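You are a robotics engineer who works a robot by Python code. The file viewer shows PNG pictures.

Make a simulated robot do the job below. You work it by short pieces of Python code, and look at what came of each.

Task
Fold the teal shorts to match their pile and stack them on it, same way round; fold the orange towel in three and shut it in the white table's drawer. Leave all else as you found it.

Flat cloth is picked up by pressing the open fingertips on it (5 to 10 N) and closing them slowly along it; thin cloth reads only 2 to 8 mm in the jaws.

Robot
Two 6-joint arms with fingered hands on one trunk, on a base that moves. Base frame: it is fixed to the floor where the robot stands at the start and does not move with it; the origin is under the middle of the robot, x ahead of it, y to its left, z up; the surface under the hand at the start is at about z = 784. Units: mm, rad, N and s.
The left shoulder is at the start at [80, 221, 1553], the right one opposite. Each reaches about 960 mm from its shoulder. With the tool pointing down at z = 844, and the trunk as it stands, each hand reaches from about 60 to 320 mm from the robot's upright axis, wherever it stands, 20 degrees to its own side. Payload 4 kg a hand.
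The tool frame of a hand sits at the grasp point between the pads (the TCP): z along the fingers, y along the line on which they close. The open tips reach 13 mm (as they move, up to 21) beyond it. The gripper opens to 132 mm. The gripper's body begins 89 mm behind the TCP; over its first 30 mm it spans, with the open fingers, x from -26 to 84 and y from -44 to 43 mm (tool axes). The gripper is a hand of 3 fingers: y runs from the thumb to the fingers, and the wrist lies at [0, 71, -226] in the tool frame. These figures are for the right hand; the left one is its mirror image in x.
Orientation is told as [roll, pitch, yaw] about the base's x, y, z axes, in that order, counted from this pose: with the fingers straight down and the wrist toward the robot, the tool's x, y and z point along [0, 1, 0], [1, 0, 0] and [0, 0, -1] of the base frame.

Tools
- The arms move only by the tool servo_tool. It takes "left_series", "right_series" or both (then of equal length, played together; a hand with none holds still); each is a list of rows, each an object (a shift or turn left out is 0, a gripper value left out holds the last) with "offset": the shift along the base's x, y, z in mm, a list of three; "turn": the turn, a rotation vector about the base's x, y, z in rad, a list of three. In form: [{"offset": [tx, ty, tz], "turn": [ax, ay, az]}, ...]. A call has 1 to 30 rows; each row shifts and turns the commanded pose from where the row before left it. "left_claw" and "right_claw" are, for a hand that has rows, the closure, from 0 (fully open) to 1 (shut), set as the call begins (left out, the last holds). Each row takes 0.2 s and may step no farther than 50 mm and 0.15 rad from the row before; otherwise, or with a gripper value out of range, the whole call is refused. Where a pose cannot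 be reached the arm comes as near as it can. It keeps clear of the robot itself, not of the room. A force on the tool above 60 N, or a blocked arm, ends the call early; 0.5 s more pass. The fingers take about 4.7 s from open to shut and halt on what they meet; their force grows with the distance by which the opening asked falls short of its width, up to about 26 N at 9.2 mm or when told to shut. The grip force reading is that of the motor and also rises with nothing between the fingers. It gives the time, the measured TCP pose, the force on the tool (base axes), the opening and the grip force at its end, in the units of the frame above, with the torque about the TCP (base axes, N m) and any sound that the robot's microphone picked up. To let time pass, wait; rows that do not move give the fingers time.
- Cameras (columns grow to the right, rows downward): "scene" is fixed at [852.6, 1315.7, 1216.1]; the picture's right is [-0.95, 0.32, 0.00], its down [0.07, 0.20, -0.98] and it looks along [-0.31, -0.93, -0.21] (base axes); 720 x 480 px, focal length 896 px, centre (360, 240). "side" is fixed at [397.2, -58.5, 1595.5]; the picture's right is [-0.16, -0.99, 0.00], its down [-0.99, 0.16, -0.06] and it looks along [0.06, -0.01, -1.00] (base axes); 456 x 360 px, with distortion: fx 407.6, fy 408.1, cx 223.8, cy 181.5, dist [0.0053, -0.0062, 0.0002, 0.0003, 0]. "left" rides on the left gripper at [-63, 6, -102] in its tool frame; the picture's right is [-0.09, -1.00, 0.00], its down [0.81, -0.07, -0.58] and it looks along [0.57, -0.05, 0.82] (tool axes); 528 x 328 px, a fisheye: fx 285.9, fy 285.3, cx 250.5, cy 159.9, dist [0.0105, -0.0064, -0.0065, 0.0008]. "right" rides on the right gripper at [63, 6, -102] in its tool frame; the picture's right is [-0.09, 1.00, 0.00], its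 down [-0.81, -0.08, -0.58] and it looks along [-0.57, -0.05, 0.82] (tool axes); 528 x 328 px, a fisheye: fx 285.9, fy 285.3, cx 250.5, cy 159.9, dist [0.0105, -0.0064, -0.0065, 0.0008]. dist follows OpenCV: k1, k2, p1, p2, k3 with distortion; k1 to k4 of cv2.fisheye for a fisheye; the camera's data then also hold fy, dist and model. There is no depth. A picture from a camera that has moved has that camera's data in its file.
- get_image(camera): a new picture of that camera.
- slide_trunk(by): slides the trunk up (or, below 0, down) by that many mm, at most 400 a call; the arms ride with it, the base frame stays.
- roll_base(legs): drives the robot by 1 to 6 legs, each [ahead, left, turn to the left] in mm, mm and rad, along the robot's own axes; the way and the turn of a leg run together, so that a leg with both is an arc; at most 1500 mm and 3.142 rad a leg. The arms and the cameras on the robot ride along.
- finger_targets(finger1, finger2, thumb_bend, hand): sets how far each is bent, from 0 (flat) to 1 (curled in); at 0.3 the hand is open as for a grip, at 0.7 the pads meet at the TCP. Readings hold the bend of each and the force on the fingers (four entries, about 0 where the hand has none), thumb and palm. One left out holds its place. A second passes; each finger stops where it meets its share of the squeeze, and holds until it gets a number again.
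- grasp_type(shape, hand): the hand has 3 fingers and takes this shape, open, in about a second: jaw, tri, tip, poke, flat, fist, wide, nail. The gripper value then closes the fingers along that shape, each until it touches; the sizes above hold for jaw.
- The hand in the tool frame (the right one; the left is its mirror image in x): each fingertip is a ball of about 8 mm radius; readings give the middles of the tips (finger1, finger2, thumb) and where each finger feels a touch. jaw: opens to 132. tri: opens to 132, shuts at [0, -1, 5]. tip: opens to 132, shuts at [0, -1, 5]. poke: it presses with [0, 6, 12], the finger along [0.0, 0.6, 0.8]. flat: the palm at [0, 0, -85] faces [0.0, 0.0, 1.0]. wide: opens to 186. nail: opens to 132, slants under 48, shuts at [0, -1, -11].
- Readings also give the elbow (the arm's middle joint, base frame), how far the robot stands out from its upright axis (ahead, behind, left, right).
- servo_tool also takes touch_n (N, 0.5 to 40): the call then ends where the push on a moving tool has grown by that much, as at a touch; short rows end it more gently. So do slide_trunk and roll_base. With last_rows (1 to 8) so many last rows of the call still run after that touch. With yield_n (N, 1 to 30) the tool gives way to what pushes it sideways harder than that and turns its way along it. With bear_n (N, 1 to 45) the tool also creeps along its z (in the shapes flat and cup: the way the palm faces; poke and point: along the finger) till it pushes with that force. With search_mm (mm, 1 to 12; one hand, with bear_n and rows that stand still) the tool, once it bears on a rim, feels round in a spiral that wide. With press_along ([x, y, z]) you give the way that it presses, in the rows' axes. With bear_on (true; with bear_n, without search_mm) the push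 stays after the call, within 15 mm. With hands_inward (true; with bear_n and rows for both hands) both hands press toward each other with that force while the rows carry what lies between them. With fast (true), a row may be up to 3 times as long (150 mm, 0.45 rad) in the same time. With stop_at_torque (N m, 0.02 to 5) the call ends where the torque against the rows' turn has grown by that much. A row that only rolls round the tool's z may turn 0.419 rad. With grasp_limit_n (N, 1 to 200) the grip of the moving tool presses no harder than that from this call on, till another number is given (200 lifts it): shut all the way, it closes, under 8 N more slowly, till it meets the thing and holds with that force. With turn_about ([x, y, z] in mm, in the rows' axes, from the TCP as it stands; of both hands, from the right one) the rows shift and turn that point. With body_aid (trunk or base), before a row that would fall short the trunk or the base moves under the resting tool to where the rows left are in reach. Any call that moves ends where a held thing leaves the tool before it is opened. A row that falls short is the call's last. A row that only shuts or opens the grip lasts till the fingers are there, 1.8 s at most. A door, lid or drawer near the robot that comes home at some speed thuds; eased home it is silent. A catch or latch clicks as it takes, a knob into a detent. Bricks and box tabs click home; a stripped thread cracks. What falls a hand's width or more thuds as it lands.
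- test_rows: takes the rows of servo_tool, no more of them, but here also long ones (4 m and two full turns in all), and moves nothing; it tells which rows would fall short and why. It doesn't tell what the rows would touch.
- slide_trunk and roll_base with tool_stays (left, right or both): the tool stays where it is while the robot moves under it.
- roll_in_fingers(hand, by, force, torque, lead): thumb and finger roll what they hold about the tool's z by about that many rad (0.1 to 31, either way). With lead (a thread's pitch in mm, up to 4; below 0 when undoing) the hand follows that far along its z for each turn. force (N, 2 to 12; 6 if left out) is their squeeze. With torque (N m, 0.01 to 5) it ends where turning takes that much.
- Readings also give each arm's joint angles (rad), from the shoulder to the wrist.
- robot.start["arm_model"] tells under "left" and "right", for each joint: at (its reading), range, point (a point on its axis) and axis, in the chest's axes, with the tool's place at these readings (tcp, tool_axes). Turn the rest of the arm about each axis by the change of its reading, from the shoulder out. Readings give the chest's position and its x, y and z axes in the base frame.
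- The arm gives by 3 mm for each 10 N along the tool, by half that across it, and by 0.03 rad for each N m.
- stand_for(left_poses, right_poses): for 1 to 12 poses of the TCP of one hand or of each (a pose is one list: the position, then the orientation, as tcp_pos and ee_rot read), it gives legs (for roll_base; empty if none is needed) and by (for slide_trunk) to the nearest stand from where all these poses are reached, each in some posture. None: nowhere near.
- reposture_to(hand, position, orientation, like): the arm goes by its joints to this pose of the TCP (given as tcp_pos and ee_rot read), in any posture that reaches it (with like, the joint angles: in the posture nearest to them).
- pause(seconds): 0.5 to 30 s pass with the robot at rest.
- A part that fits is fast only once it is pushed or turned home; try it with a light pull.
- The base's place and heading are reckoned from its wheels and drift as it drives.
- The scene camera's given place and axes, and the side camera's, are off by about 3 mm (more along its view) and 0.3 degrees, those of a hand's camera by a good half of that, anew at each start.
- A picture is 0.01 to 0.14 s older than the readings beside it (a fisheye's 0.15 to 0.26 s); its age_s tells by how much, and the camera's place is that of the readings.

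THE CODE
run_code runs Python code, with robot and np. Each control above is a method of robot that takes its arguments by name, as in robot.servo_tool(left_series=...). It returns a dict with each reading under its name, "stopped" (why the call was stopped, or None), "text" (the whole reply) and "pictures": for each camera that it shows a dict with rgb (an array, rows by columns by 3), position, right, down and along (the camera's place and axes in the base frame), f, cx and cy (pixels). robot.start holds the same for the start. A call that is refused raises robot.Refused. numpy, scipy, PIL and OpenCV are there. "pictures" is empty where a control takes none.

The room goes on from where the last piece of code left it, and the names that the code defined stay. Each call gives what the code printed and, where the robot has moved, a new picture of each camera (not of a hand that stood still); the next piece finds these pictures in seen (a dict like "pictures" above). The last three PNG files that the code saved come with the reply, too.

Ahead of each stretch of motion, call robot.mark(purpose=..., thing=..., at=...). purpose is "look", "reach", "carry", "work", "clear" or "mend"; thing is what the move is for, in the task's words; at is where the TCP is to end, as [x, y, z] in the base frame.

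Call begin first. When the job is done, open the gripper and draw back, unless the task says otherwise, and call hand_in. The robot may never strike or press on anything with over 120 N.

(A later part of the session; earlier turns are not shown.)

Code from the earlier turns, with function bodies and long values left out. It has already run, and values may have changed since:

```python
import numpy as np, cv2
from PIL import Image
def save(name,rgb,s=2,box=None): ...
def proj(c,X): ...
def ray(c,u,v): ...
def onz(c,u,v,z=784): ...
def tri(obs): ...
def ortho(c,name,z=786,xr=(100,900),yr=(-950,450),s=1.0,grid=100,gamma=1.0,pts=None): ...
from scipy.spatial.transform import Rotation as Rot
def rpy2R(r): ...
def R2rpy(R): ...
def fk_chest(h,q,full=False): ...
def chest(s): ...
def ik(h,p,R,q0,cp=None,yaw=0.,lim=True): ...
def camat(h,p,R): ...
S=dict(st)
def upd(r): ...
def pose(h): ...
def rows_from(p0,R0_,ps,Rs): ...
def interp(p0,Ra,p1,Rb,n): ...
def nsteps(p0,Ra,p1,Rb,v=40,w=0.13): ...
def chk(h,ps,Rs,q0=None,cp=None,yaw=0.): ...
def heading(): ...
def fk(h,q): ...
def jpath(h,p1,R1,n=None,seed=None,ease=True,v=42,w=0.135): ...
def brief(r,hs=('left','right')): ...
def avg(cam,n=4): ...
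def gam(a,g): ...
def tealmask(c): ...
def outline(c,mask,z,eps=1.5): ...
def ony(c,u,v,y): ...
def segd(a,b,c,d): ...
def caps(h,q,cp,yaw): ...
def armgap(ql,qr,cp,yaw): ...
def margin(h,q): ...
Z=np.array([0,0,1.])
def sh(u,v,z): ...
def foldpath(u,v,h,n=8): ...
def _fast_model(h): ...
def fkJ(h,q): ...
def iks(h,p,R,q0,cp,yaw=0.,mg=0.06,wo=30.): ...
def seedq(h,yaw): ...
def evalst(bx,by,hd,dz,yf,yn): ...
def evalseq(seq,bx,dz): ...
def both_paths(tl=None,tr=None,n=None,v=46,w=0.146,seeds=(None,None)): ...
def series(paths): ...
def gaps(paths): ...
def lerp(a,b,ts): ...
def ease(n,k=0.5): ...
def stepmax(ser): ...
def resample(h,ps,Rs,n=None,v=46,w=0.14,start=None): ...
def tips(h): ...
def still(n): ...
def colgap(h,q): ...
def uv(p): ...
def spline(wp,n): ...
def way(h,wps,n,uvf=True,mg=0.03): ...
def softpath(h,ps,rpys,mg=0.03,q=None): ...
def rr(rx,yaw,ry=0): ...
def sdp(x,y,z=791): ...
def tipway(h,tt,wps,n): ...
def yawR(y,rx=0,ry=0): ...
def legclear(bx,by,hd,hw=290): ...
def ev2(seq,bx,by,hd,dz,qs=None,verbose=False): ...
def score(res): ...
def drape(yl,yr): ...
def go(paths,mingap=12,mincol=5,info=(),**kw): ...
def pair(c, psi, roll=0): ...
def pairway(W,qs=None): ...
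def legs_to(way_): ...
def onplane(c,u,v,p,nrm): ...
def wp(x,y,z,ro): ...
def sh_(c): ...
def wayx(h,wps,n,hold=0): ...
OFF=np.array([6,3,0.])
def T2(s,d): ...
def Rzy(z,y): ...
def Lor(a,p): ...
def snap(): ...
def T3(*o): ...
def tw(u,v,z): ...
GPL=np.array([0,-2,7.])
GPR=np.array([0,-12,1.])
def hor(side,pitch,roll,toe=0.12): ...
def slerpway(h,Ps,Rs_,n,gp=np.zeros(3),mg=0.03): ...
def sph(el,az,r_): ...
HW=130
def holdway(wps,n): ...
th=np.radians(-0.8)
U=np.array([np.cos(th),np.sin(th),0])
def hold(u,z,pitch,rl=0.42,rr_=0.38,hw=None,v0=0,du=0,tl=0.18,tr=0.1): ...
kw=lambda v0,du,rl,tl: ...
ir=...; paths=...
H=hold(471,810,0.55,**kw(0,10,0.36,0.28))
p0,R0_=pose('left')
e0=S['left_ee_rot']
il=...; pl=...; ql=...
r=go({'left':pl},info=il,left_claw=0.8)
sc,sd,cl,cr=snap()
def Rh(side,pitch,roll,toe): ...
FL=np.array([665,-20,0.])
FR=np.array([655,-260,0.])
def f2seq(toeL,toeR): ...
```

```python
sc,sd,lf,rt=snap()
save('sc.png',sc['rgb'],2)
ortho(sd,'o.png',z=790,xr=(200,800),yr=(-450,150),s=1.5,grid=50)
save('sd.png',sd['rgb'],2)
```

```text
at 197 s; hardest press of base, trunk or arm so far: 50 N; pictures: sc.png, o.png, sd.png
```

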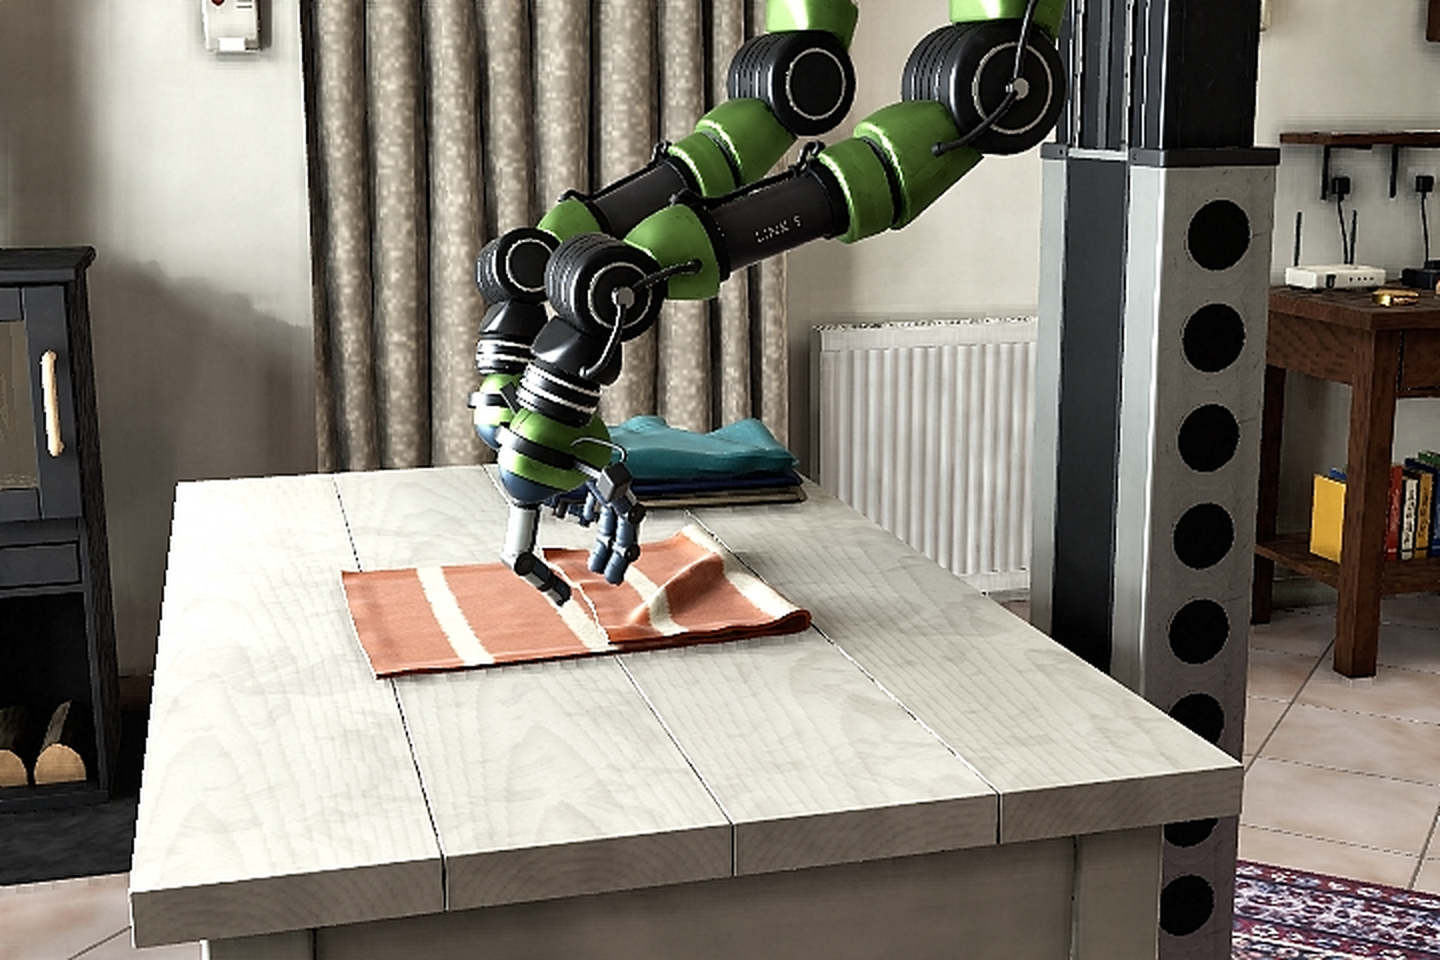

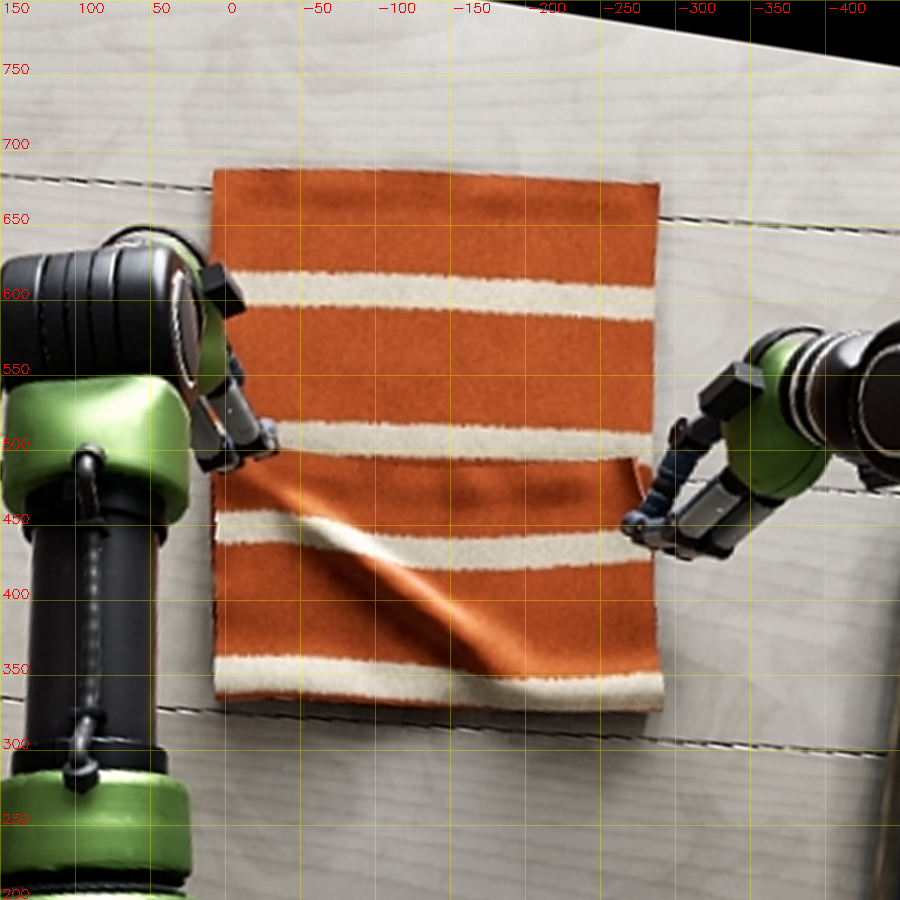

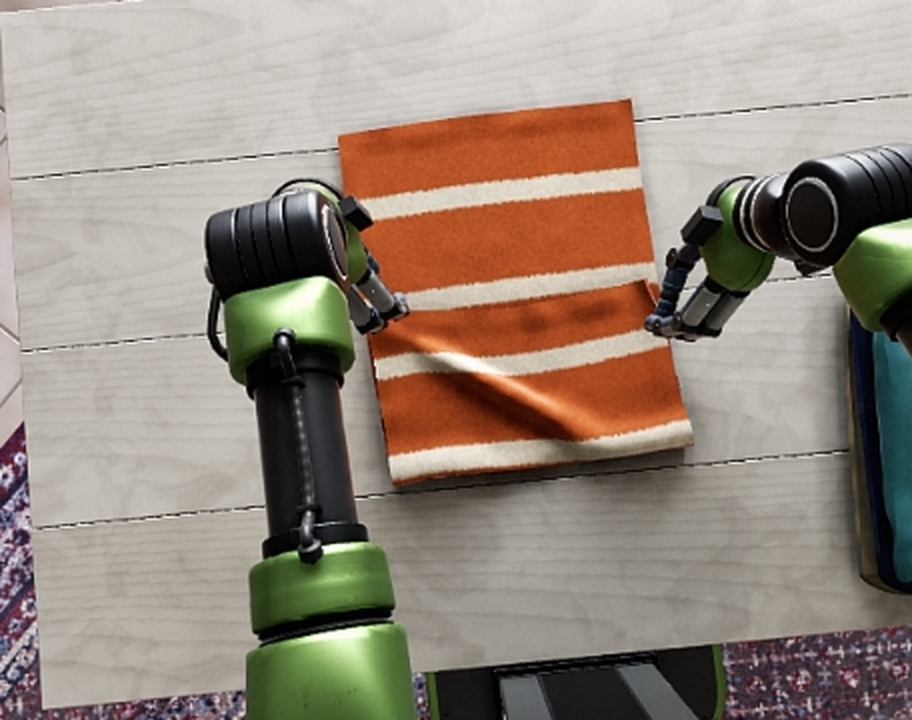

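```python
bx,by,hd=S['robot x, y, heading']
qs0=[np.array(S['left_joint angles']),np.array(S['right_joint angles'])]
print(qs0, S['left_shape'],S['right_shape'],S['left_opening'],S['right_opening'],S['left_fingertips'],S['right_fingertips'])
cur=(*pose('left'),*pose('right'))
qs=qs0
for dz in (31,0,-30,-60,-90,-120,-150):
    res,qs=ev2([cur],bx,by,hd,dz,qs)
    res2,q2=ev2(f2seq(0.28,0.2),bx,by,hd,dz,qs)
    print(dz,res,np.round(qs[0],2),np.round(qs[1],2)); print('   ',res2)
    r3,q3=ev2(f2seq(0.28,0.2)[:1],bx,by,hd,dz,qs); print('   ',np.round(q3[0],2),np.round(q3[1],2))
```

```text
[array([ 0.09,  0.11,  0.  ,  1.15,  0.09, -0.84, -2.85]), array([-0.23,  0.17,  0.  ,  0.99,  0.23, -0.93, -2.77])] jaw jaw 27.0 0.0 [[-11.7, 22.1, 5.1], [12.3, 21.3, 5.7], [-0.8, -22.0, 4.3]] [[12.2, 1.4, 5.2], [-12.4, 2.3, 4.9], [-0.4, -6.4, 3.4]]
31 [(0, 0, 212, 155, 0)] [ 0.09  0.12  0.    1.14  0.08 -0.85 -2.85] [-0.23  0.18  0.    0.99  0.23 -0.94 -2.77]
    [(15, 27, 166, 260, 27), (10, 27, 162, 252, 14), (0, 0, 112, 172, 0), (0, 0, 119, 49, 0), (0, 0, 111, 46, 0), (0, 0, 100, 61, 0)]
    [-0.03  0.51  0.    0.3  -1.87 -0.17 -0.98] [-0.28  0.52  0.    0.3  -0.24  0.13 -2.64]
0 [(0, 0, 212, 139, 0)] [ 0.09  0.08  0.    1.28  0.08 -0.96 -2.84] [-0.23  0.13  0.    1.15  0.21 -1.05 -2.74]
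    [(2, 16, 116, 265, 5), (0, 11, 107, 270, 2), (0, 0, 112, 161, 0), (0, 0, 119, 44, 0), (0, 0, 111, 46, 0), (8, 0, 132, 31, 0)]
    [-0.05  0.61  0.    0.3  -0.67 -0.34 -2.2 ] [-0.36  0.57  0.    0.3  -1.45 -0.23 -1.27]
-30 [(0, 0, 212, 128, 0)] [ 0.09  0.06  0.    1.4   0.07 -1.05 -2.83] [-0.23  0.1   0.    1.29  0.2  -1.15 -2.71]
    [(0, 5, 84, 269, 1), (0, 2, 86, 259, 0), (0, 0, 112, 154, 0), (0, 0, 119, 42, 0), (0, 0, 111, 45, 0), (8, 0, 132, 31, 0)]
    [-0.05  0.47  0.    0.66 -0.41 -0.57 -2.48] [-0.38  0.66  0.    0.3  -0.77 -0.43 -1.98]
-60 [(0, 0, 212, 121, 0)] [ 0.09  0.05  0.    1.51  0.07 -1.14 -2.82] [-0.23  0.08  0.    1.4   0.2  -1.24 -2.69]
    [(0, 0, 73, 247, 0), (0, 0, 82, 240, 0), (0, 0, 112, 150, 0), (0, 0, 119, 41, 0), (0, 0, 111, 46, 0), (8, 0, 132, 31, 0)]
    [-0.05  0.4   0.    0.87 -0.34 -0.7  -2.57] [-0.38  0.6   0.    0.54 -0.54 -0.65 -2.25]
-90 [(0, 0, 212, 117, 0)] [ 0.09  0.04  0.    1.6   0.07 -1.23 -2.82] [-0.23  0.07  0.    1.5   0.19 -1.33 -2.68]
    [(0, 0, 73, 234, 0), (0, 0, 82, 228, 0), (0, 0, 112, 149, 0), (0, 0, 119, 41, 0), (0, 0, 111, 45, 0), (0, 0, 100, 64, 0)]
    [-0.05  0.36  0.    1.03 -0.3  -0.81 -2.63] [-0.38  0.52  0.    0.78 -0.45 -0.79 -2.36]
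-120 [(0, 0, 212, 115, 0)] [ 0.09  0.04  0.    1.69  0.06 -1.32 -2.81] [-0.23  0.06  0.    1.6   0.19 -1.42 -2.66]
    [(0, 0, 73, 225, 0), (0, 0, 82, 221, 0), (0, 0, 112, 150, 0), (0, 0, 119, 43, 0), (0, 0, 111, 45, 0), (0, 0, 100, 67, 0)]
    [-0.05  0.34  0.    1.15 -0.28 -0.91 -2.66] [-0.38  0.48  0.    0.94 -0.41 -0.9  -2.43]
-150 [(0, 0, 212, 116, 0)] [ 0.09  0.05  0.    1.77  0.06 -1.4  -2.8 ] [-0.23  0.06  0.    1.68  0.19 -1.5  -2.64]
    [(0, 0, 73, 221, 0), (0, 0, 82, 217, 0), (0, 0, 112, 154, 0), (0, 0, 119, 47, 0), (0, 0, 111, 45, 0), (0, 0, 100, 70, 0)]
    [-0.05  0.33  0.    1.26 -0.26 -1.   -2.69] [-0.38  0.45  0.    1.06 -0.38 -0.99 -2.48]
at 197 s; hardest press of base, trunk or arm so far: 50 N; pictures: none, as the robot has not moved
```

```python
pL=FL+OFF+[0,0,820]; pR=FR+OFF+[0,0,820]
robot.mark(purpose='reach',thing='far corners of the orange towel',at=[float(a) for a in pL])
r=upd(robot.slide_trunk(by=-130,tool_stays='both')); brief(r)
RL=Rh('left',0.07,0,0.28); RR=Rh('right',0.07,0,0.2)
def mid(h,p1,R1,f,dz):
    p0,Ra=pose(h); Rm=Rot.from_rotvec(Rot.from_matrix(R1@Ra.T).as_rotvec()*f).as_matrix()@Ra
    return p0+(p1-p0)*f+[0,0,dz],Rm
ml=mid('left',pL,RL,0.6,25); mr=mid('right',pR,RR,0.6,28)
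pl,il,ql=slerpway('left',[ml[0],pL],[ml[1],RL],9); pr,ir,qr=slerpway('right',[mr[0],pR],[mr[1],RR],9)
print(il,ir)
r=go({'left':pl,'right':pr},info=il+ir,left_claw=0.62,right_claw=0.62)
print(tips('left')-OFF,tips('right')-OFF)
```

```text
t 199.5 stopped: None
left [526.2, -9.2, 846.2] [0.202, -0.318, -2.873] F [0.7, -0.3, -0.6] open 27.0 grip 0.1 q [0.091, 0.028, 0.0, 1.635, 0.066, -1.246, -2.817]
right [454.0, -270.8, 835.7] [-0.328, -0.541, 3.019] F [0.1, 1.2, 0.2] open 0.0 grip 2.8 q [-0.234, 0.054, 0.0, 1.536, 0.188, -1.342, -2.67]
chest [32.5, -195.0, 1459.6] base [27.5, -195.2, -0.054]
hardest press of base, trunk or arm so far: 50 N
[(0, 0, 143), (0, 0, 156), (0, 0, 167), (0, 0, 178), (0, 0, 188), (0, 0, 198), (0, 0, 208), (0, 0, 218), (0, 0, 227)] [(0, 0, 132), (0, 0, 147), (0, 0, 160), (0, 0, 173), (0, 0, 185), (0, 0, 198), (0, 0, 211), (0, 0, 224), (0, 0, 236)]
t 201.9 stopped: None
left [671.5, -16.2, 819.0] [-0.003, -0.068, -2.871] F [0.3, -0.7, 0.2] open 49.8 grip 0.0 q [-0.051, 0.333, 0.0, 1.152, -0.283, -0.906, -2.656]
right [661.0, -256.8, 819.5] [-0.002, -0.075, 2.929] F [-0.3, 0.3, -0.1] open 49.5 grip 0.1 q [-0.386, 0.475, 0.0, 0.935, -0.396, -0.894, -2.429]
chest [34.3, -194.7, 1459.8] base [27.5, -195.2, -0.054]
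left joints allow a turn about the tool's z of: [0.175, -1.571] | right joints allow a turn about the tool's z of: [0.873, -0.349] | hardest press of base, trunk or arm so far: 50 N
[[630.47 -16.14 816.67]
 [636.19 -39.77 816.65]
 [698.23 -10.52 812.88]] [[ 619.45 -264.39  817.  ]
 [ 625.33 -240.6   817.3 ]
 [ 687.9  -267.61  813.05]]
at 202 s; hardest press of base, trunk or arm so far: 50 N; pictures: scene, right, left, side
```

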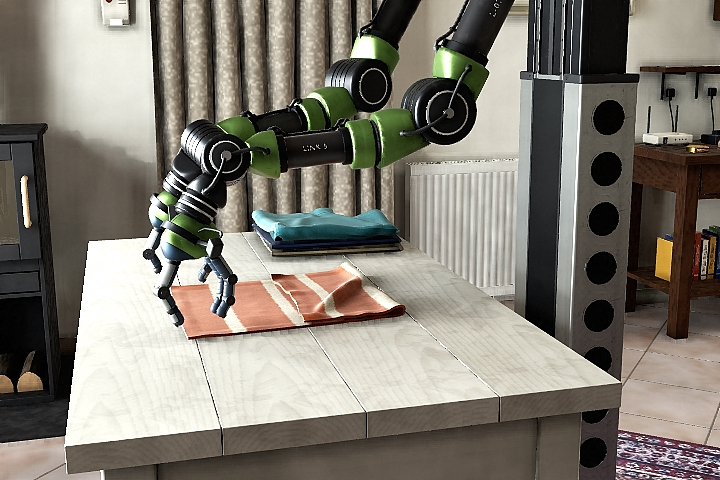

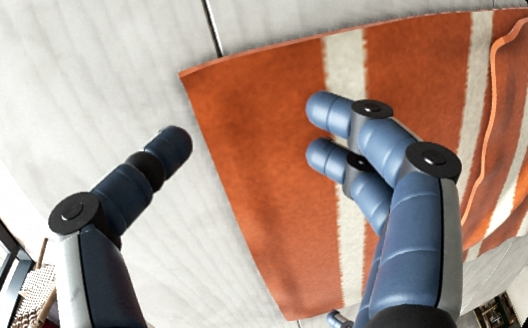

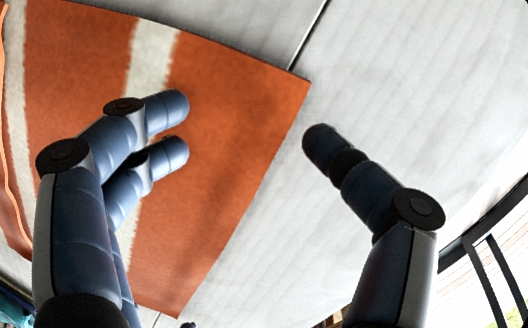

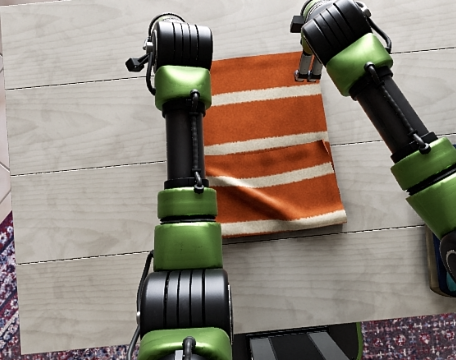

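```python
L=avg('left',2); Rr_=avg('right',2)
save('l.png',L['rgb'],2); save('r.png',Rr_['rgb'],2)
for c,h,pts in ((L,'left',[(310,82),(178,316),(240,57)]),(Rr_,'right',[(180,74),(286,320),(250,52)])):
    print(h,[ (onz(c,u,v,788.5)-OFF).round(1) for u,v in pts])
    print(' tips px',proj(c,tips(h)).round(), 'tips',(tips(h)-OFF).round(1))
ortho(sh_(L),'ol.png',z=788,xr=(580,740),yr=(-100,60),s=4,grid=20,pts=tips('left')-OFF)
ortho(sh_(Rr_),'or.png',z=788,xr=(580,740),yr=(-340,-180),s=4,grid=20,pts=tips('right')-OFF)
a=np.hstack([np.array(Image.open('ol.png')),np.array(Image.open('or.png'))]); Image.fromarray(a).save('o2.png')
save('l.png',L['rgb'],2); save('r.png',Rr_['rgb'],2); Image.fromarray(a).save('o2.png')
```

```text
left [array([683.6,   6.8, 788.5]), array([ 674.4, -292. ,  788.5]), array([647.9,   5.4, 788.5])]
 tips px [[177. 107.]
 [177. 155.]
 [328. 146.]] tips [[630.5 -16.1 816.7]
 [636.2 -39.8 816.7]
 [698.2 -10.5 812.9]]
right [array([ 678.7, -289.9,  788.5]), array([691.2,   2.4, 788.5]), array([ 643.4, -288.8,  788.5])]
 tips px [[327. 106.]
 [323. 154.]
 [174. 142.]] tips [[ 619.4 -264.4  817. ]
 [ 625.3 -240.6  817.3]
 [ 687.9 -267.6  813. ]]
at 202 s; hardest press of base, trunk or arm so far: 50 N; pictures: l.png, r.png, o2.png
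```

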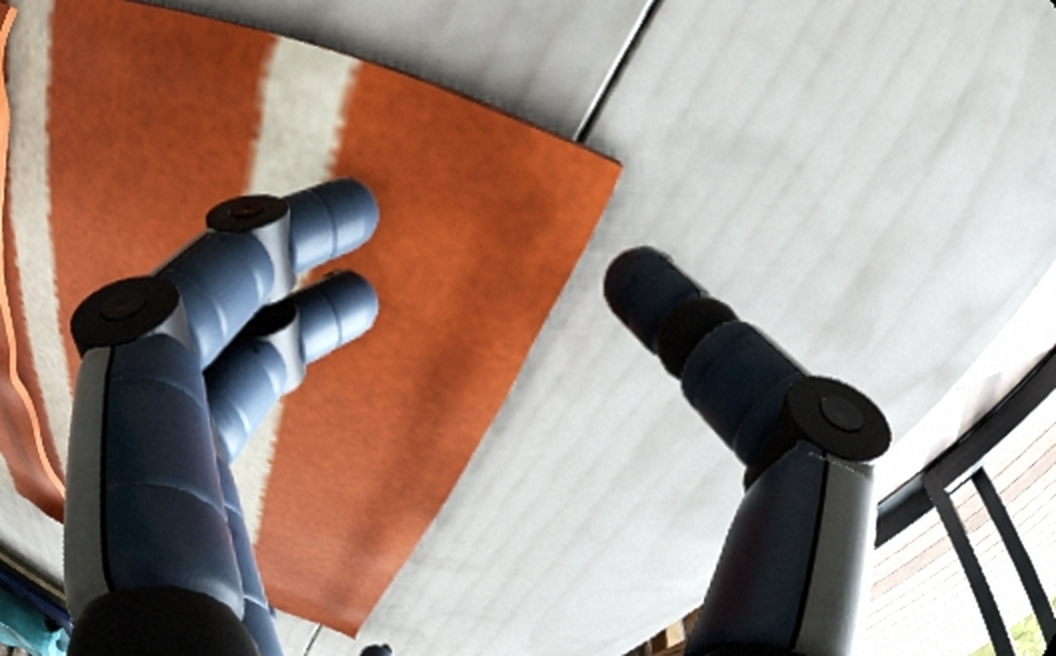

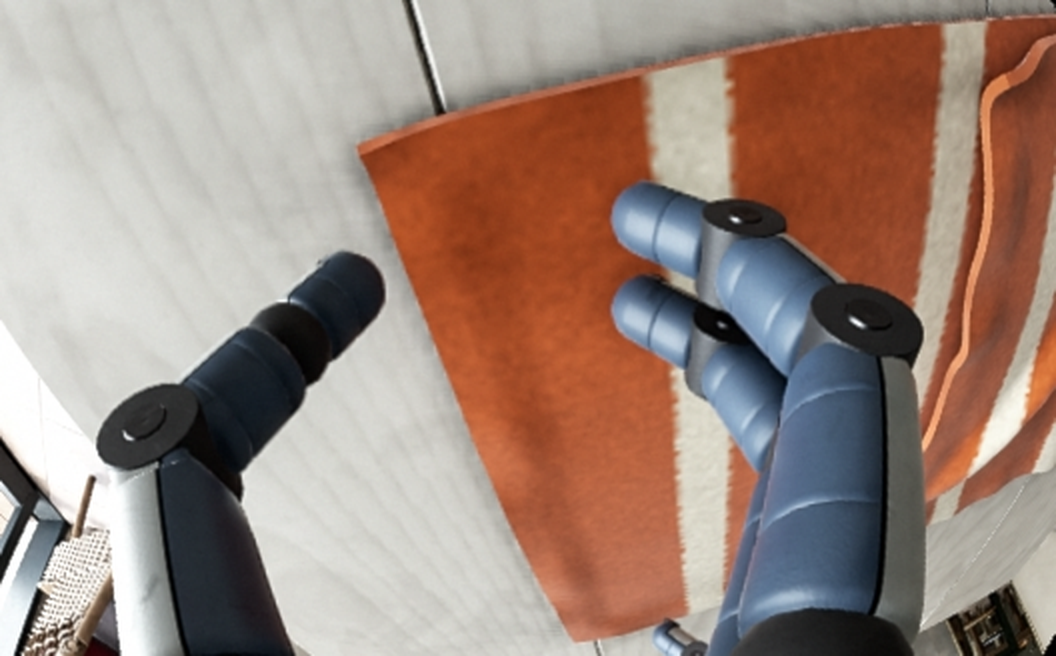

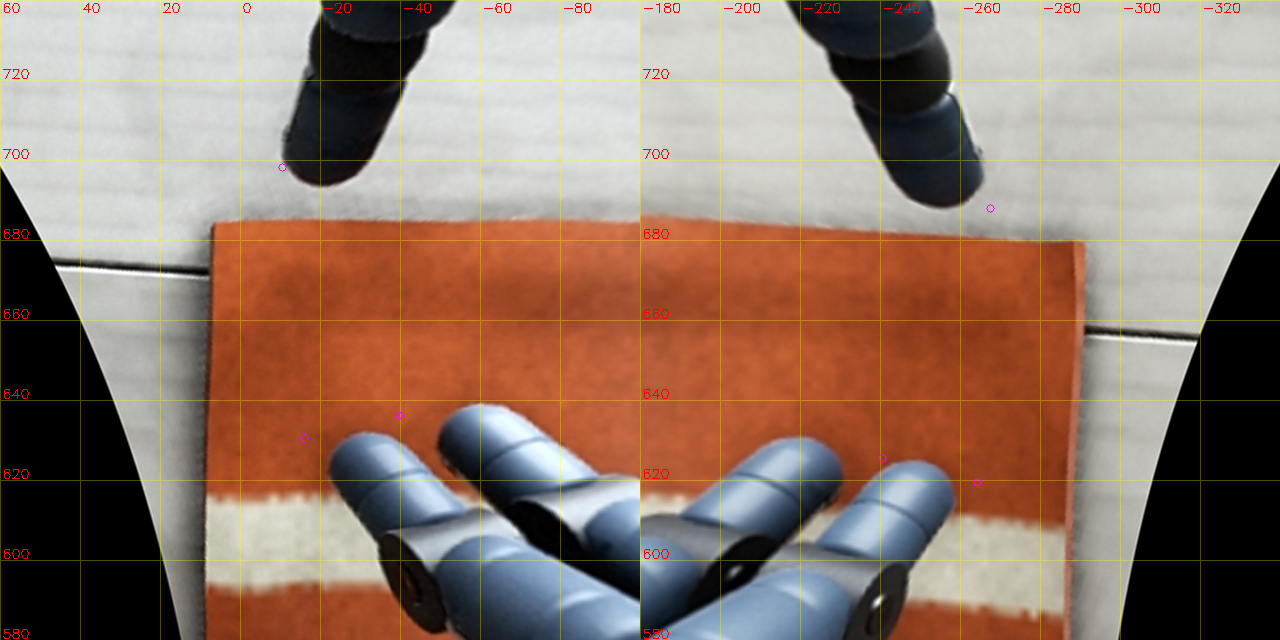

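```python
pL2=pose('left')[0]+[-2.5,0,0]; pL2[2]=802; pR2=pose('right')[0]+[3,0,0]; pR2[2]=802
paths={'left':(lerp(pose('left')[0],pL2,[0.45,0.8,1]),[RL]*3),'right':(lerp(pose('right')[0],pR2,[0.45,0.8,1]),[RR]*3)}
robot.mark(purpose='reach',thing='far corners of the orange towel',at=[float(a) for a in pL2])
r=go(paths)
r=upd(robot.servo_tool(left_series=still(5),right_series=still(5),bear_n=7)); brief(r)
for h in('left','right'):
    print(h,S[h+'_moment'],S[h+'_finger forces'],(tips(h)-OFF).round(1))
```

```text
t 203.1 stopped: None
left [668.8, -16.0, 802.1] [-0.003, -0.068, -2.88] F [0.4, -0.6, 0.1] open 49.8 grip 0.0 q [-0.051, 0.339, 0.0, 1.094, -0.288, -0.853, -2.651]
right [664.1, -256.6, 801.6] [0.0, -0.065, 2.929] F [0.1, -0.1, 0.1] open 49.5 grip 0.0 q [-0.386, 0.506, 0.0, 0.827, -0.433, -0.819, -2.382]
chest [33.9, -194.8, 1459.8] base [27.5, -195.2, -0.054]
left joints allow a turn about the tool's z of: [0.175, -1.396] | right joints allow a turn about the tool's z of: [0.698, -0.349] | hardest press of base, trunk or arm so far: 50 N
t 204.5 stopped: None
left [669.4, -15.8, 800.2] [0.0, -0.061, -2.878] F [-0.9, 1.8, 7.9] open 49.5 grip 0.1 q [-0.049, 0.344, 0.0, 1.075, -0.291, -0.836, -2.642]
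right [664.8, -256.9, 800.3] [-0.002, -0.056, 2.929] F [-0.2, -0.4, 7.4] open 49.2 grip 0.0 q [-0.386, 0.511, 0.0, 0.808, -0.443, -0.801, -2.372]
chest [31.3, -194.8, 1459.9] base [27.4, -195.1, -0.054]
left joints allow a turn about the tool's z of: [0.175, -1.396] | right joints allow a turn about the tool's z of: [0.698, -0.349] | hardest press of base, trunk or arm so far: 50 N
left [0.07, -0.15, 0.07] [0.0, 0.0, 0.0, 0.0, 7.1, 0.1] [[628.4 -15.5 797.6]
 [634.  -39.2 797.7]
 [694.4 -10.4 794.2]]
right [-0.03, -0.02, -0.02] [0.1, 0.1, 0.0, 0.1, 6.2, 0.0] [[ 623.3 -264.5  797.2]
 [ 629.2 -240.7  797.5]
 [ 690.6 -266.4  794.9]]
at 205 s; hardest press of base, trunk or arm so far: 50 N; pictures: scene, right, left, side
```

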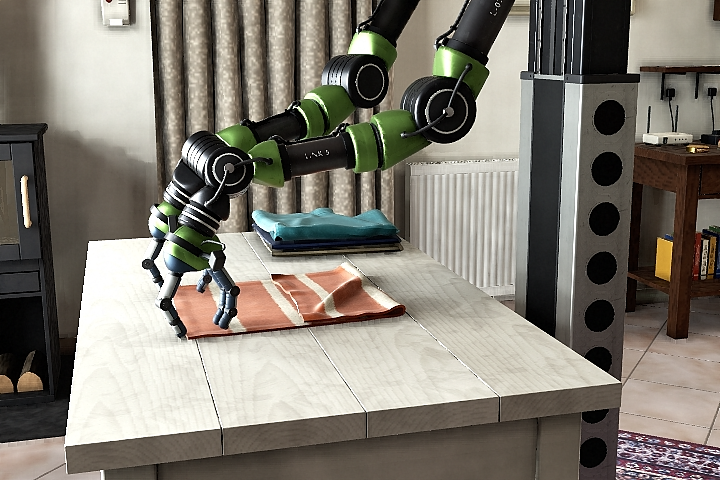

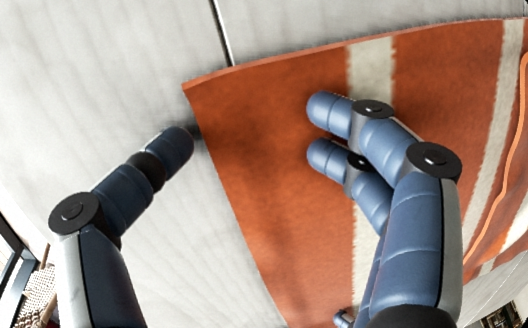

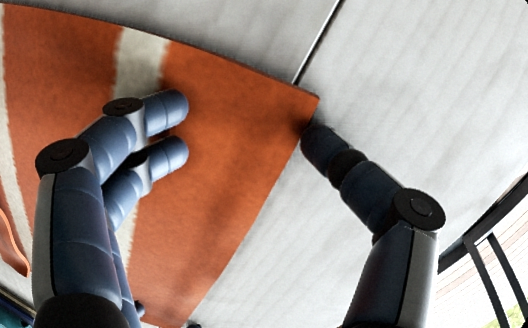

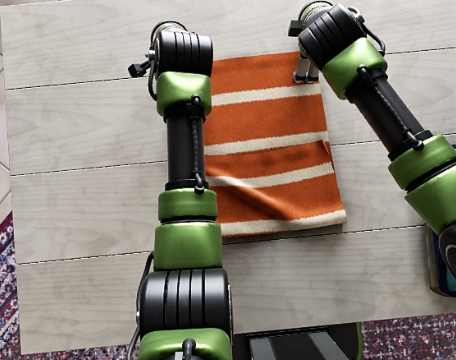

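```python
def paxis(h):
    R=pose(h)[1]; a=np.cross(R[:,1],Z); return a/np.linalg.norm(a)
def rep():
    for h in('left','right'):
        t=tips(h)-OFF
        print(h,'M',S[h+'_moment'],'ff',S[h+'_finger forces'],'tips',t.round(1).tolist(),'diff %.1f'%(t[:2,2].min()-t[2,2]))
robot.mark(purpose='work',thing='far corners of the orange towel',at=[float(a) for a in pose('left')[0]])
ser={h+'_series':[{'offset':[0,0,0],'turn':[float(a) for a in paxis(h)*d]}]+still(3) for h,d in(('left',-0.028),('right',-0.018))}
r=upd(robot.servo_tool(**ser,bear_n=7)); brief(r); rep()
```

```text
t 205.9 stopped: None
left [668.8, -16.2, 799.5] [-0.002, -0.037, -2.878] F [-0.5, 0.5, 6.8] open 50.7 grip 0.2 q [-0.056, 0.326, 0.0, 1.096, -0.316, -0.819, -2.623]
right [664.3, -256.7, 799.8] [-0.002, -0.045, 2.93] F [-0.6, -0.6, 7.2] open 50.1 grip 0.1 q [-0.389, 0.503, 0.0, 0.822, -0.456, -0.796, -2.361]
chest [31.5, -194.9, 1459.9] base [27.5, -195.2, -0.054]
left joints allow a turn about the tool's z of: [0.175, -1.396] | right joints allow a turn about the tool's z of: [0.698, -0.349] | hardest press of base, trunk or arm so far: 50 N
left M [0.05, 0.12, 0.01] ff [0.0, 0.0, 0.0, 0.0, 3.7, 0.0] tips [[627.9, -15.9, 796.1], [633.4, -39.5, 796.1], [695.2, -11.0, 794.0]] diff 2.2
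right M [0.06, 0.06, 0.01] ff [0.0, 0.0, 0.0, 0.1, 3.8, 0.0] tips [[622.8, -264.3, 796.3], [628.7, -240.5, 796.6], [691.9, -267.4, 794.6]] diff 1.6
at 206 s; hardest press of base, trunk or arm so far: 50 N; pictures: scene, side
```

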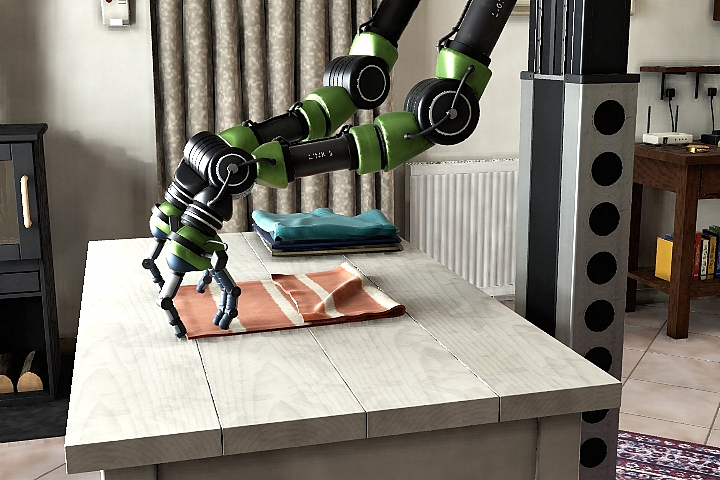

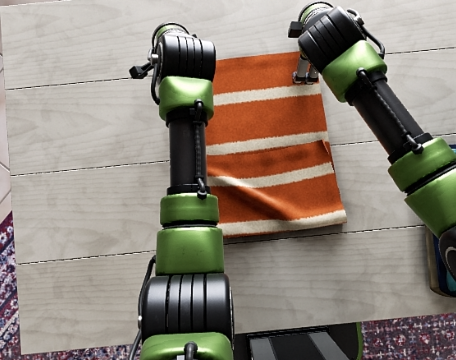

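```python
ser={}
for h in('left','right'):
    y=pose(h)[1][:,1].copy(); y[2]=0; y/=np.linalg.norm(y)
    ser[h+'_series']=[{'offset':[float(a) for a in y*2.5],'turn':[float(a) for a in paxis(h)*0.003]} for i in range(8)]+still(5)
r=upd(robot.servo_tool(**ser,bear_n=7,left_claw=1,right_claw=1)); brief(r); rep()
L=avg('left',2); Rr_=avg('right',2)
save('l.png',L['rgb'],2); save('r.png',Rr_['rgb'],2)
```

```text
t 209.0 stopped: None
left [650.3, -22.4, 800.0] [0.0, -0.068, -2.878] F [-0.9, 0.1, 5.7] open 0.0 grip 26.0 q [-0.066, 0.286, 0.0, 1.161, -0.293, -0.873, -2.634]
right [645.4, -252.6, 800.1] [0.004, -0.07, 2.93] F [-0.2, 1.3, 4.4] open 0.0 grip 26.3 q [-0.405, 0.452, 0.0, 0.911, -0.429, -0.857, -2.382]
chest [32.0, -194.6, 1459.8] base [27.5, -195.1, -0.054]
left joints allow a turn about the tool's z of: [0.175, -1.571] | right joints allow a turn about the tool's z of: [0.873, -0.349] | hardest press of base, trunk or arm so far: 50 N
left M [0.03, 0.1, 0.01] ff [0.0, 0.0, 0.0, 0.1, 0.0, 0.1] tips [[632.3, -16.8, 795.5], [636.7, -40.0, 795.3], [651.3, -23.4, 794.3]] diff 1.1
right M [-0.01, 0.05, -0.03] ff [0.1, 0.1, 0.0, 0.0, 0.0, 0.0] tips [[628.7, -265.5, 795.1], [637.2, -243.0, 796.2], [647.0, -257.3, 795.2]] diff -0.1
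at 209 s; hardest press of base, trunk or arm so far: 50 N; pictures: scene, right, left, side, l.png, r.png
```

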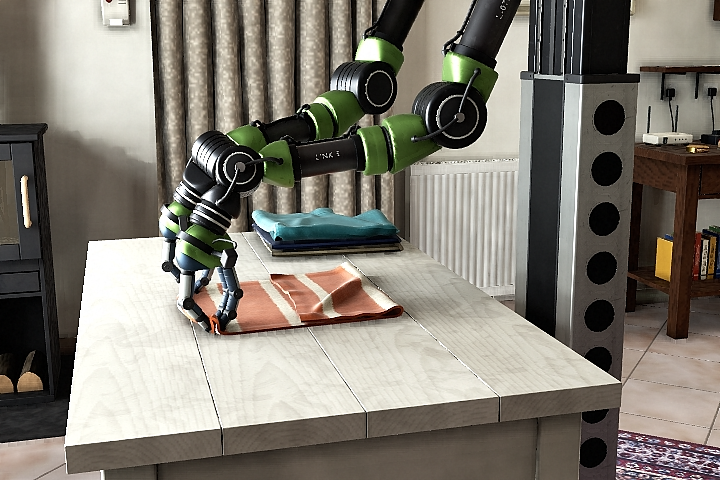

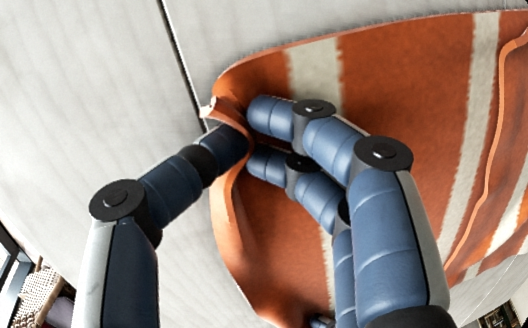

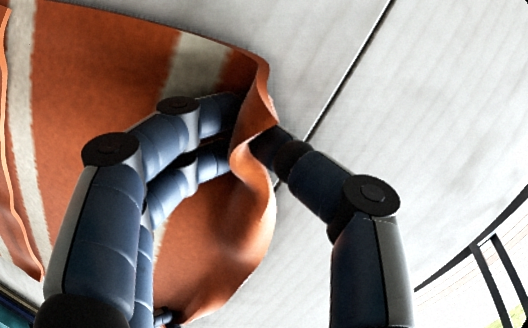

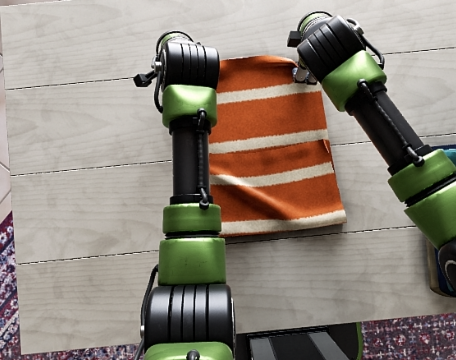

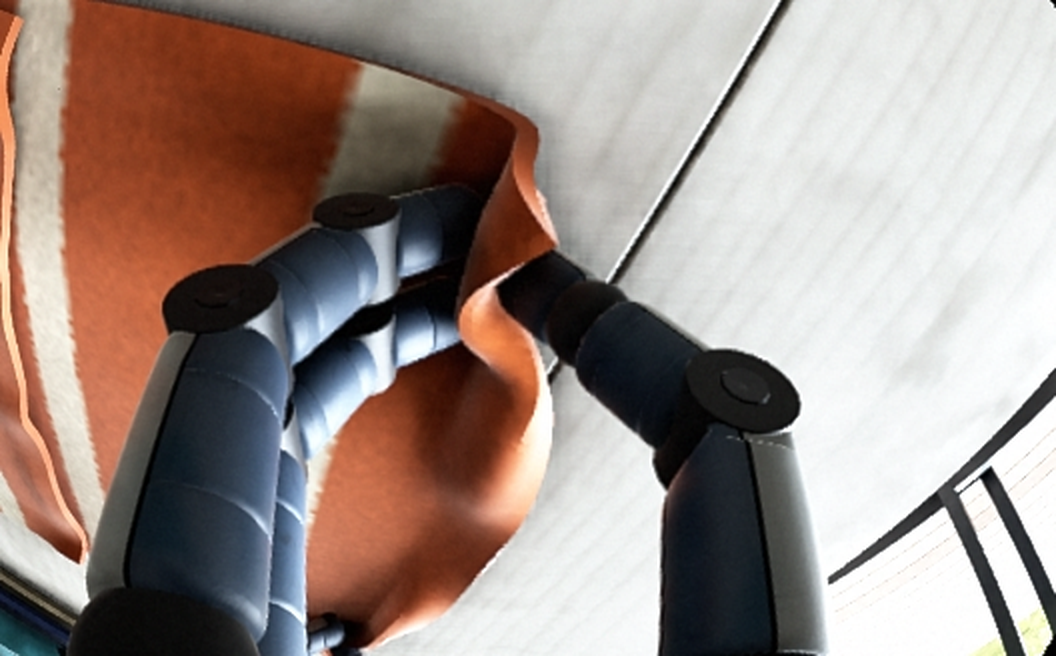

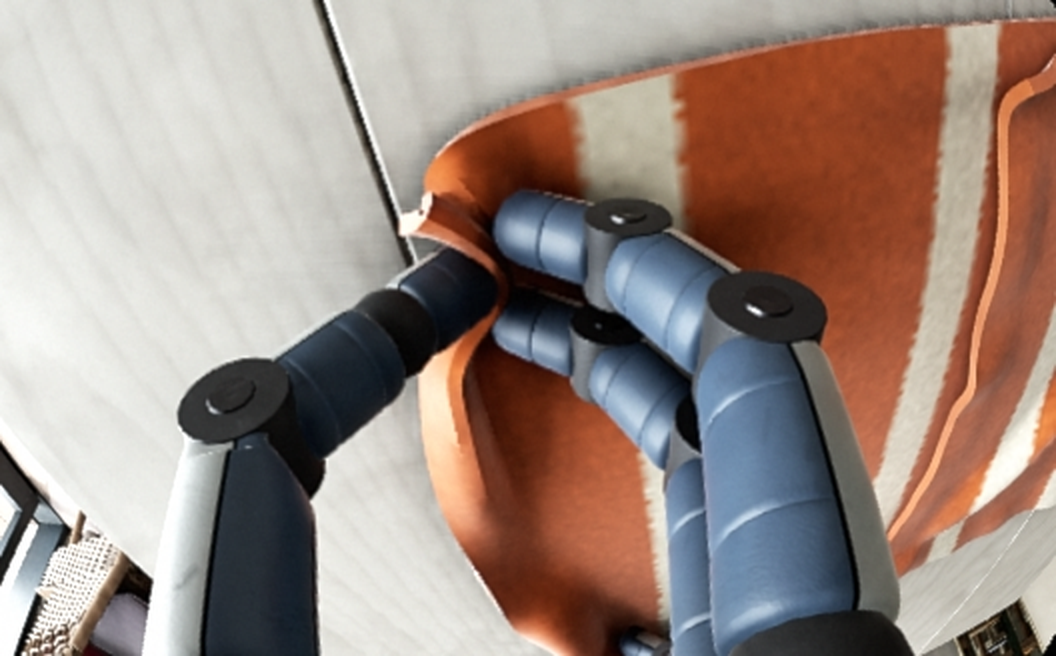

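```python
sd=avg('side',3)
ortho(sd,'o.png',z=792,xr=(280,720),yr=(-350,90),s=2.2,grid=20)
GP=np.array([0,0,5.])
g0={h:pose(h)[0]+pose(h)[1]@GP-OFF for h in('left','right')}; print(g0)
Rr_=avg('right',2); L=avg('left',2)
ortho(sh_(Rr_),'or.png',z=792,xr=(440,700),yr=(-340,-140),s=3,grid=20)
ortho(sh_(L),'ol.png',z=792,xr=(440,700),yr=(-140,60),s=3,grid=20)
a=np.hstack([np.array(Image.open('ol.png')),np.array(Image.open('or.png'))]); Image.fromarray(a).save('o2.png')
ortho(sd,'o.png',z=792,xr=(280,720),yr=(-350,90),s=2.2,grid=20)
```

```text
{'left': array([643.97, -25.49, 795.01]), 'right': array([ 639.05, -255.55,  795.11])}
at 209 s; hardest press of base, trunk or arm so far: 50 N; pictures: ol.png, o2.png, o.png
```

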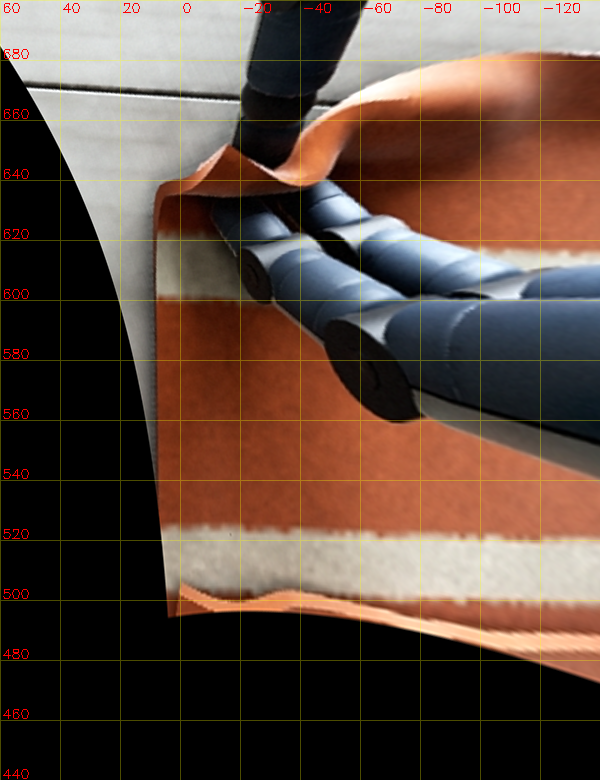

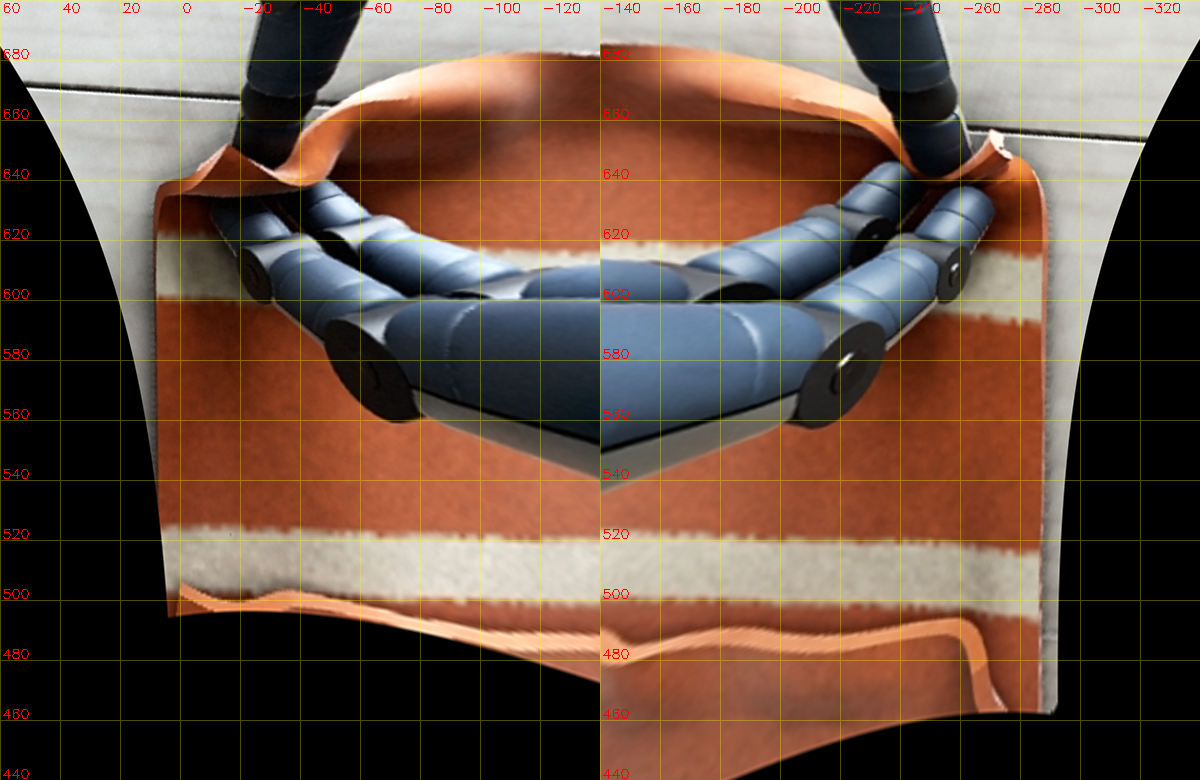

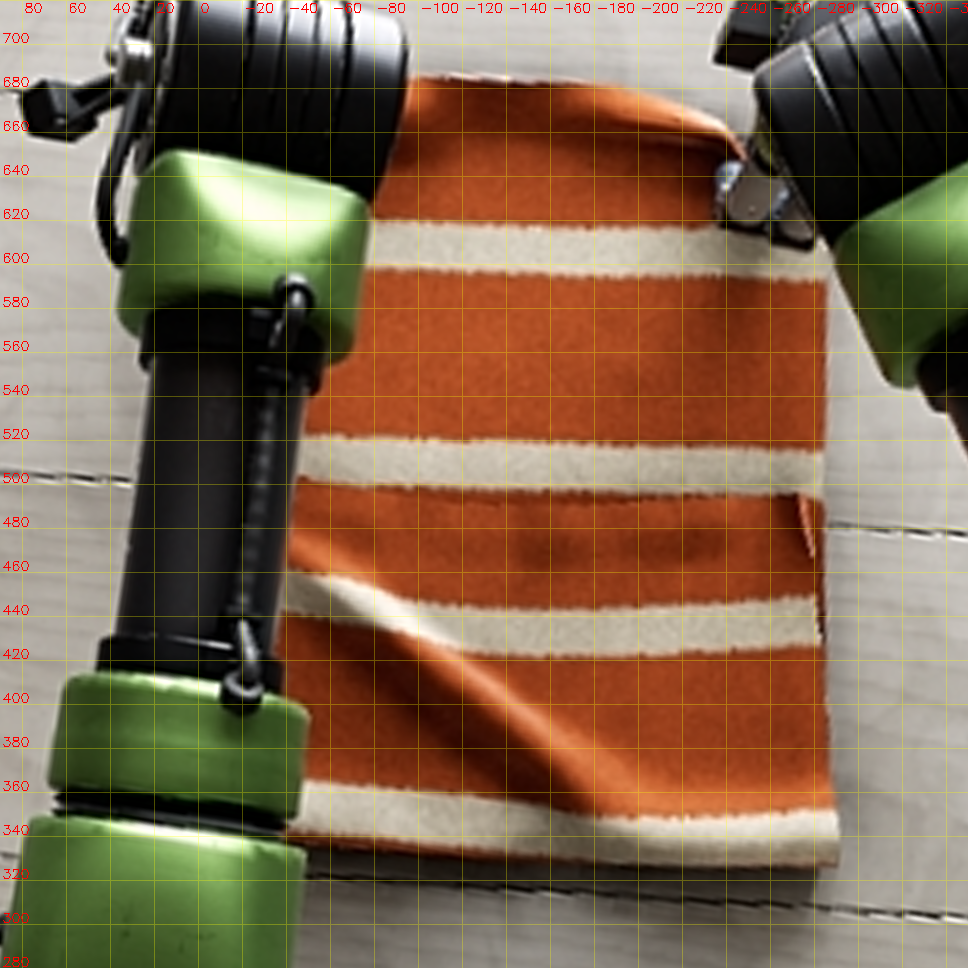

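```python
xe={'left':392,'right':378}; ye={'left':-28,'right':-259}; toe={'left':0.28,'right':0.2}
W=[(0.08,836,-0.02,0.04,1),(0.26,876,-0.16,0.10,0.95),(0.5,893,-0.32,0.15,0.8),(0.73,876,-0.46,0.15,0.65),(0.9,846,-0.56,0.15,0.55),(1.0,819,-0.62,0.15,0.5)]
paths={};info=[]
for h in('left','right'):
    Ps=[np.array([g0[h][0]+(xe[h]-g0[h][0])*f,g0[h][1]+(ye[h]-g0[h][1])*f,z])+OFF for f,z,p,ro,k in W]
    Rs_=[Rh(h,p,ro,toe[h]*k) for f,z,p,ro,k in W]
    paths[h],i,q=slerpway(h,Ps,Rs_,20,GP); info+=i; print(h,i,np.round(q,2))
print(gaps(paths), stepmax(series(paths)))
robot.mark(purpose='work',thing='orange towel, second fold',at=[float(a) for a in paths['left'][0][-1]])
r=go(paths,info=info); rep()
sc,sd,L,Rr_=snap()
save('sc.png',sc['rgb'],4,box=(180,180,460,380)); save('l.png',L['rgb'],2); save('r.png',Rr_['rgb'],2)
```

```text
left [(0, 0, 196), (0, 0, 182), (0, 0, 167), (0, 0, 149), (0, 0, 128), (0, 0, 104), (0, 0, 81), (0, 0, 59), (0, 0, 44), (0, 0, 44), (0, 0, 46), (0, 0, 49), (0, 0, 53), (0, 0, 56), (0, 0, 61), (0, 0, 69), (0, 0, 76), (0, 0, 84), (0, 0, 91), (0, 0, 98)] [-0.45 -0.66  0.    1.83 -1.69 -0.57 -1.1 ]
right [(0, 0, 212), (0, 0, 196), (0, 0, 180), (0, 0, 161), (0, 0, 140), (0, 0, 119), (0, 0, 100), (0, 0, 85), (0, 0, 81), (0, 0, 83), (0, 0, 85), (0, 0, 87), (0, 0, 89), (0, 0, 93), (0, 0, 100), (0, 0, 109), (0, 0, 116), (0, 0, 123), (0, 0, 128), (0, 0, 132)] [-1.09 -0.45  0.    1.72 -1.42 -1.06 -1.23]
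66 69 71 75 78 83 87 91 95 97 96 95 93 91 91 91 91 90 90 90 {'left_series': (20, np.float64(0.049)), 'right_series': (21, np.float64(0.049))}
t 213.9 stopped: None
left [393.7, -24.8, 820.7] [0.178, 0.593, -2.911] F [2.7, -1.6, 3.1] open 0.0 grip 26.1 q [-0.466, -0.656, 0.0, 1.806, -1.714, -0.593, -1.063]
right [379.7, -257.3, 820.8] [-0.185, 0.595, 2.918] F [-0.4, -0.5, -1.4] open 0.0 grip 26.2 q [-1.098, -0.442, 0.0, 1.705, -1.429, -1.07, -1.201]
chest [29.8, -195.0, 1459.8] base [27.5, -195.2, -0.054]
left joints allow a turn about the tool's z of: [0.175, -4.014] | right joints allow a turn about the tool's z of: [5.061, -0.873] | hardest press of base, trunk or arm so far: 50 N
left M [0.12, 0.65, 0.12] ff [0.0, 0.1, 0.1, 0.0, 0.0, 0.0] tips [[382.4, -18.1, 810.5], [384.9, -41.2, 813.6], [397.6, -25.9, 822.1]] diff -11.5
right M [0.16, -0.22, 0.14] ff [0.1, 0.0, 0.0, 0.1, 0.1, 0.1] tips [[370.1, -270.2, 811.4], [373.5, -246.9, 817.5], [382.7, -261.6, 821.8]] diff -10.4
at 214 s; hardest press of base, trunk or arm so far: 50 N; pictures: scene, right, left, side, sc.png, l.png, r.png
```

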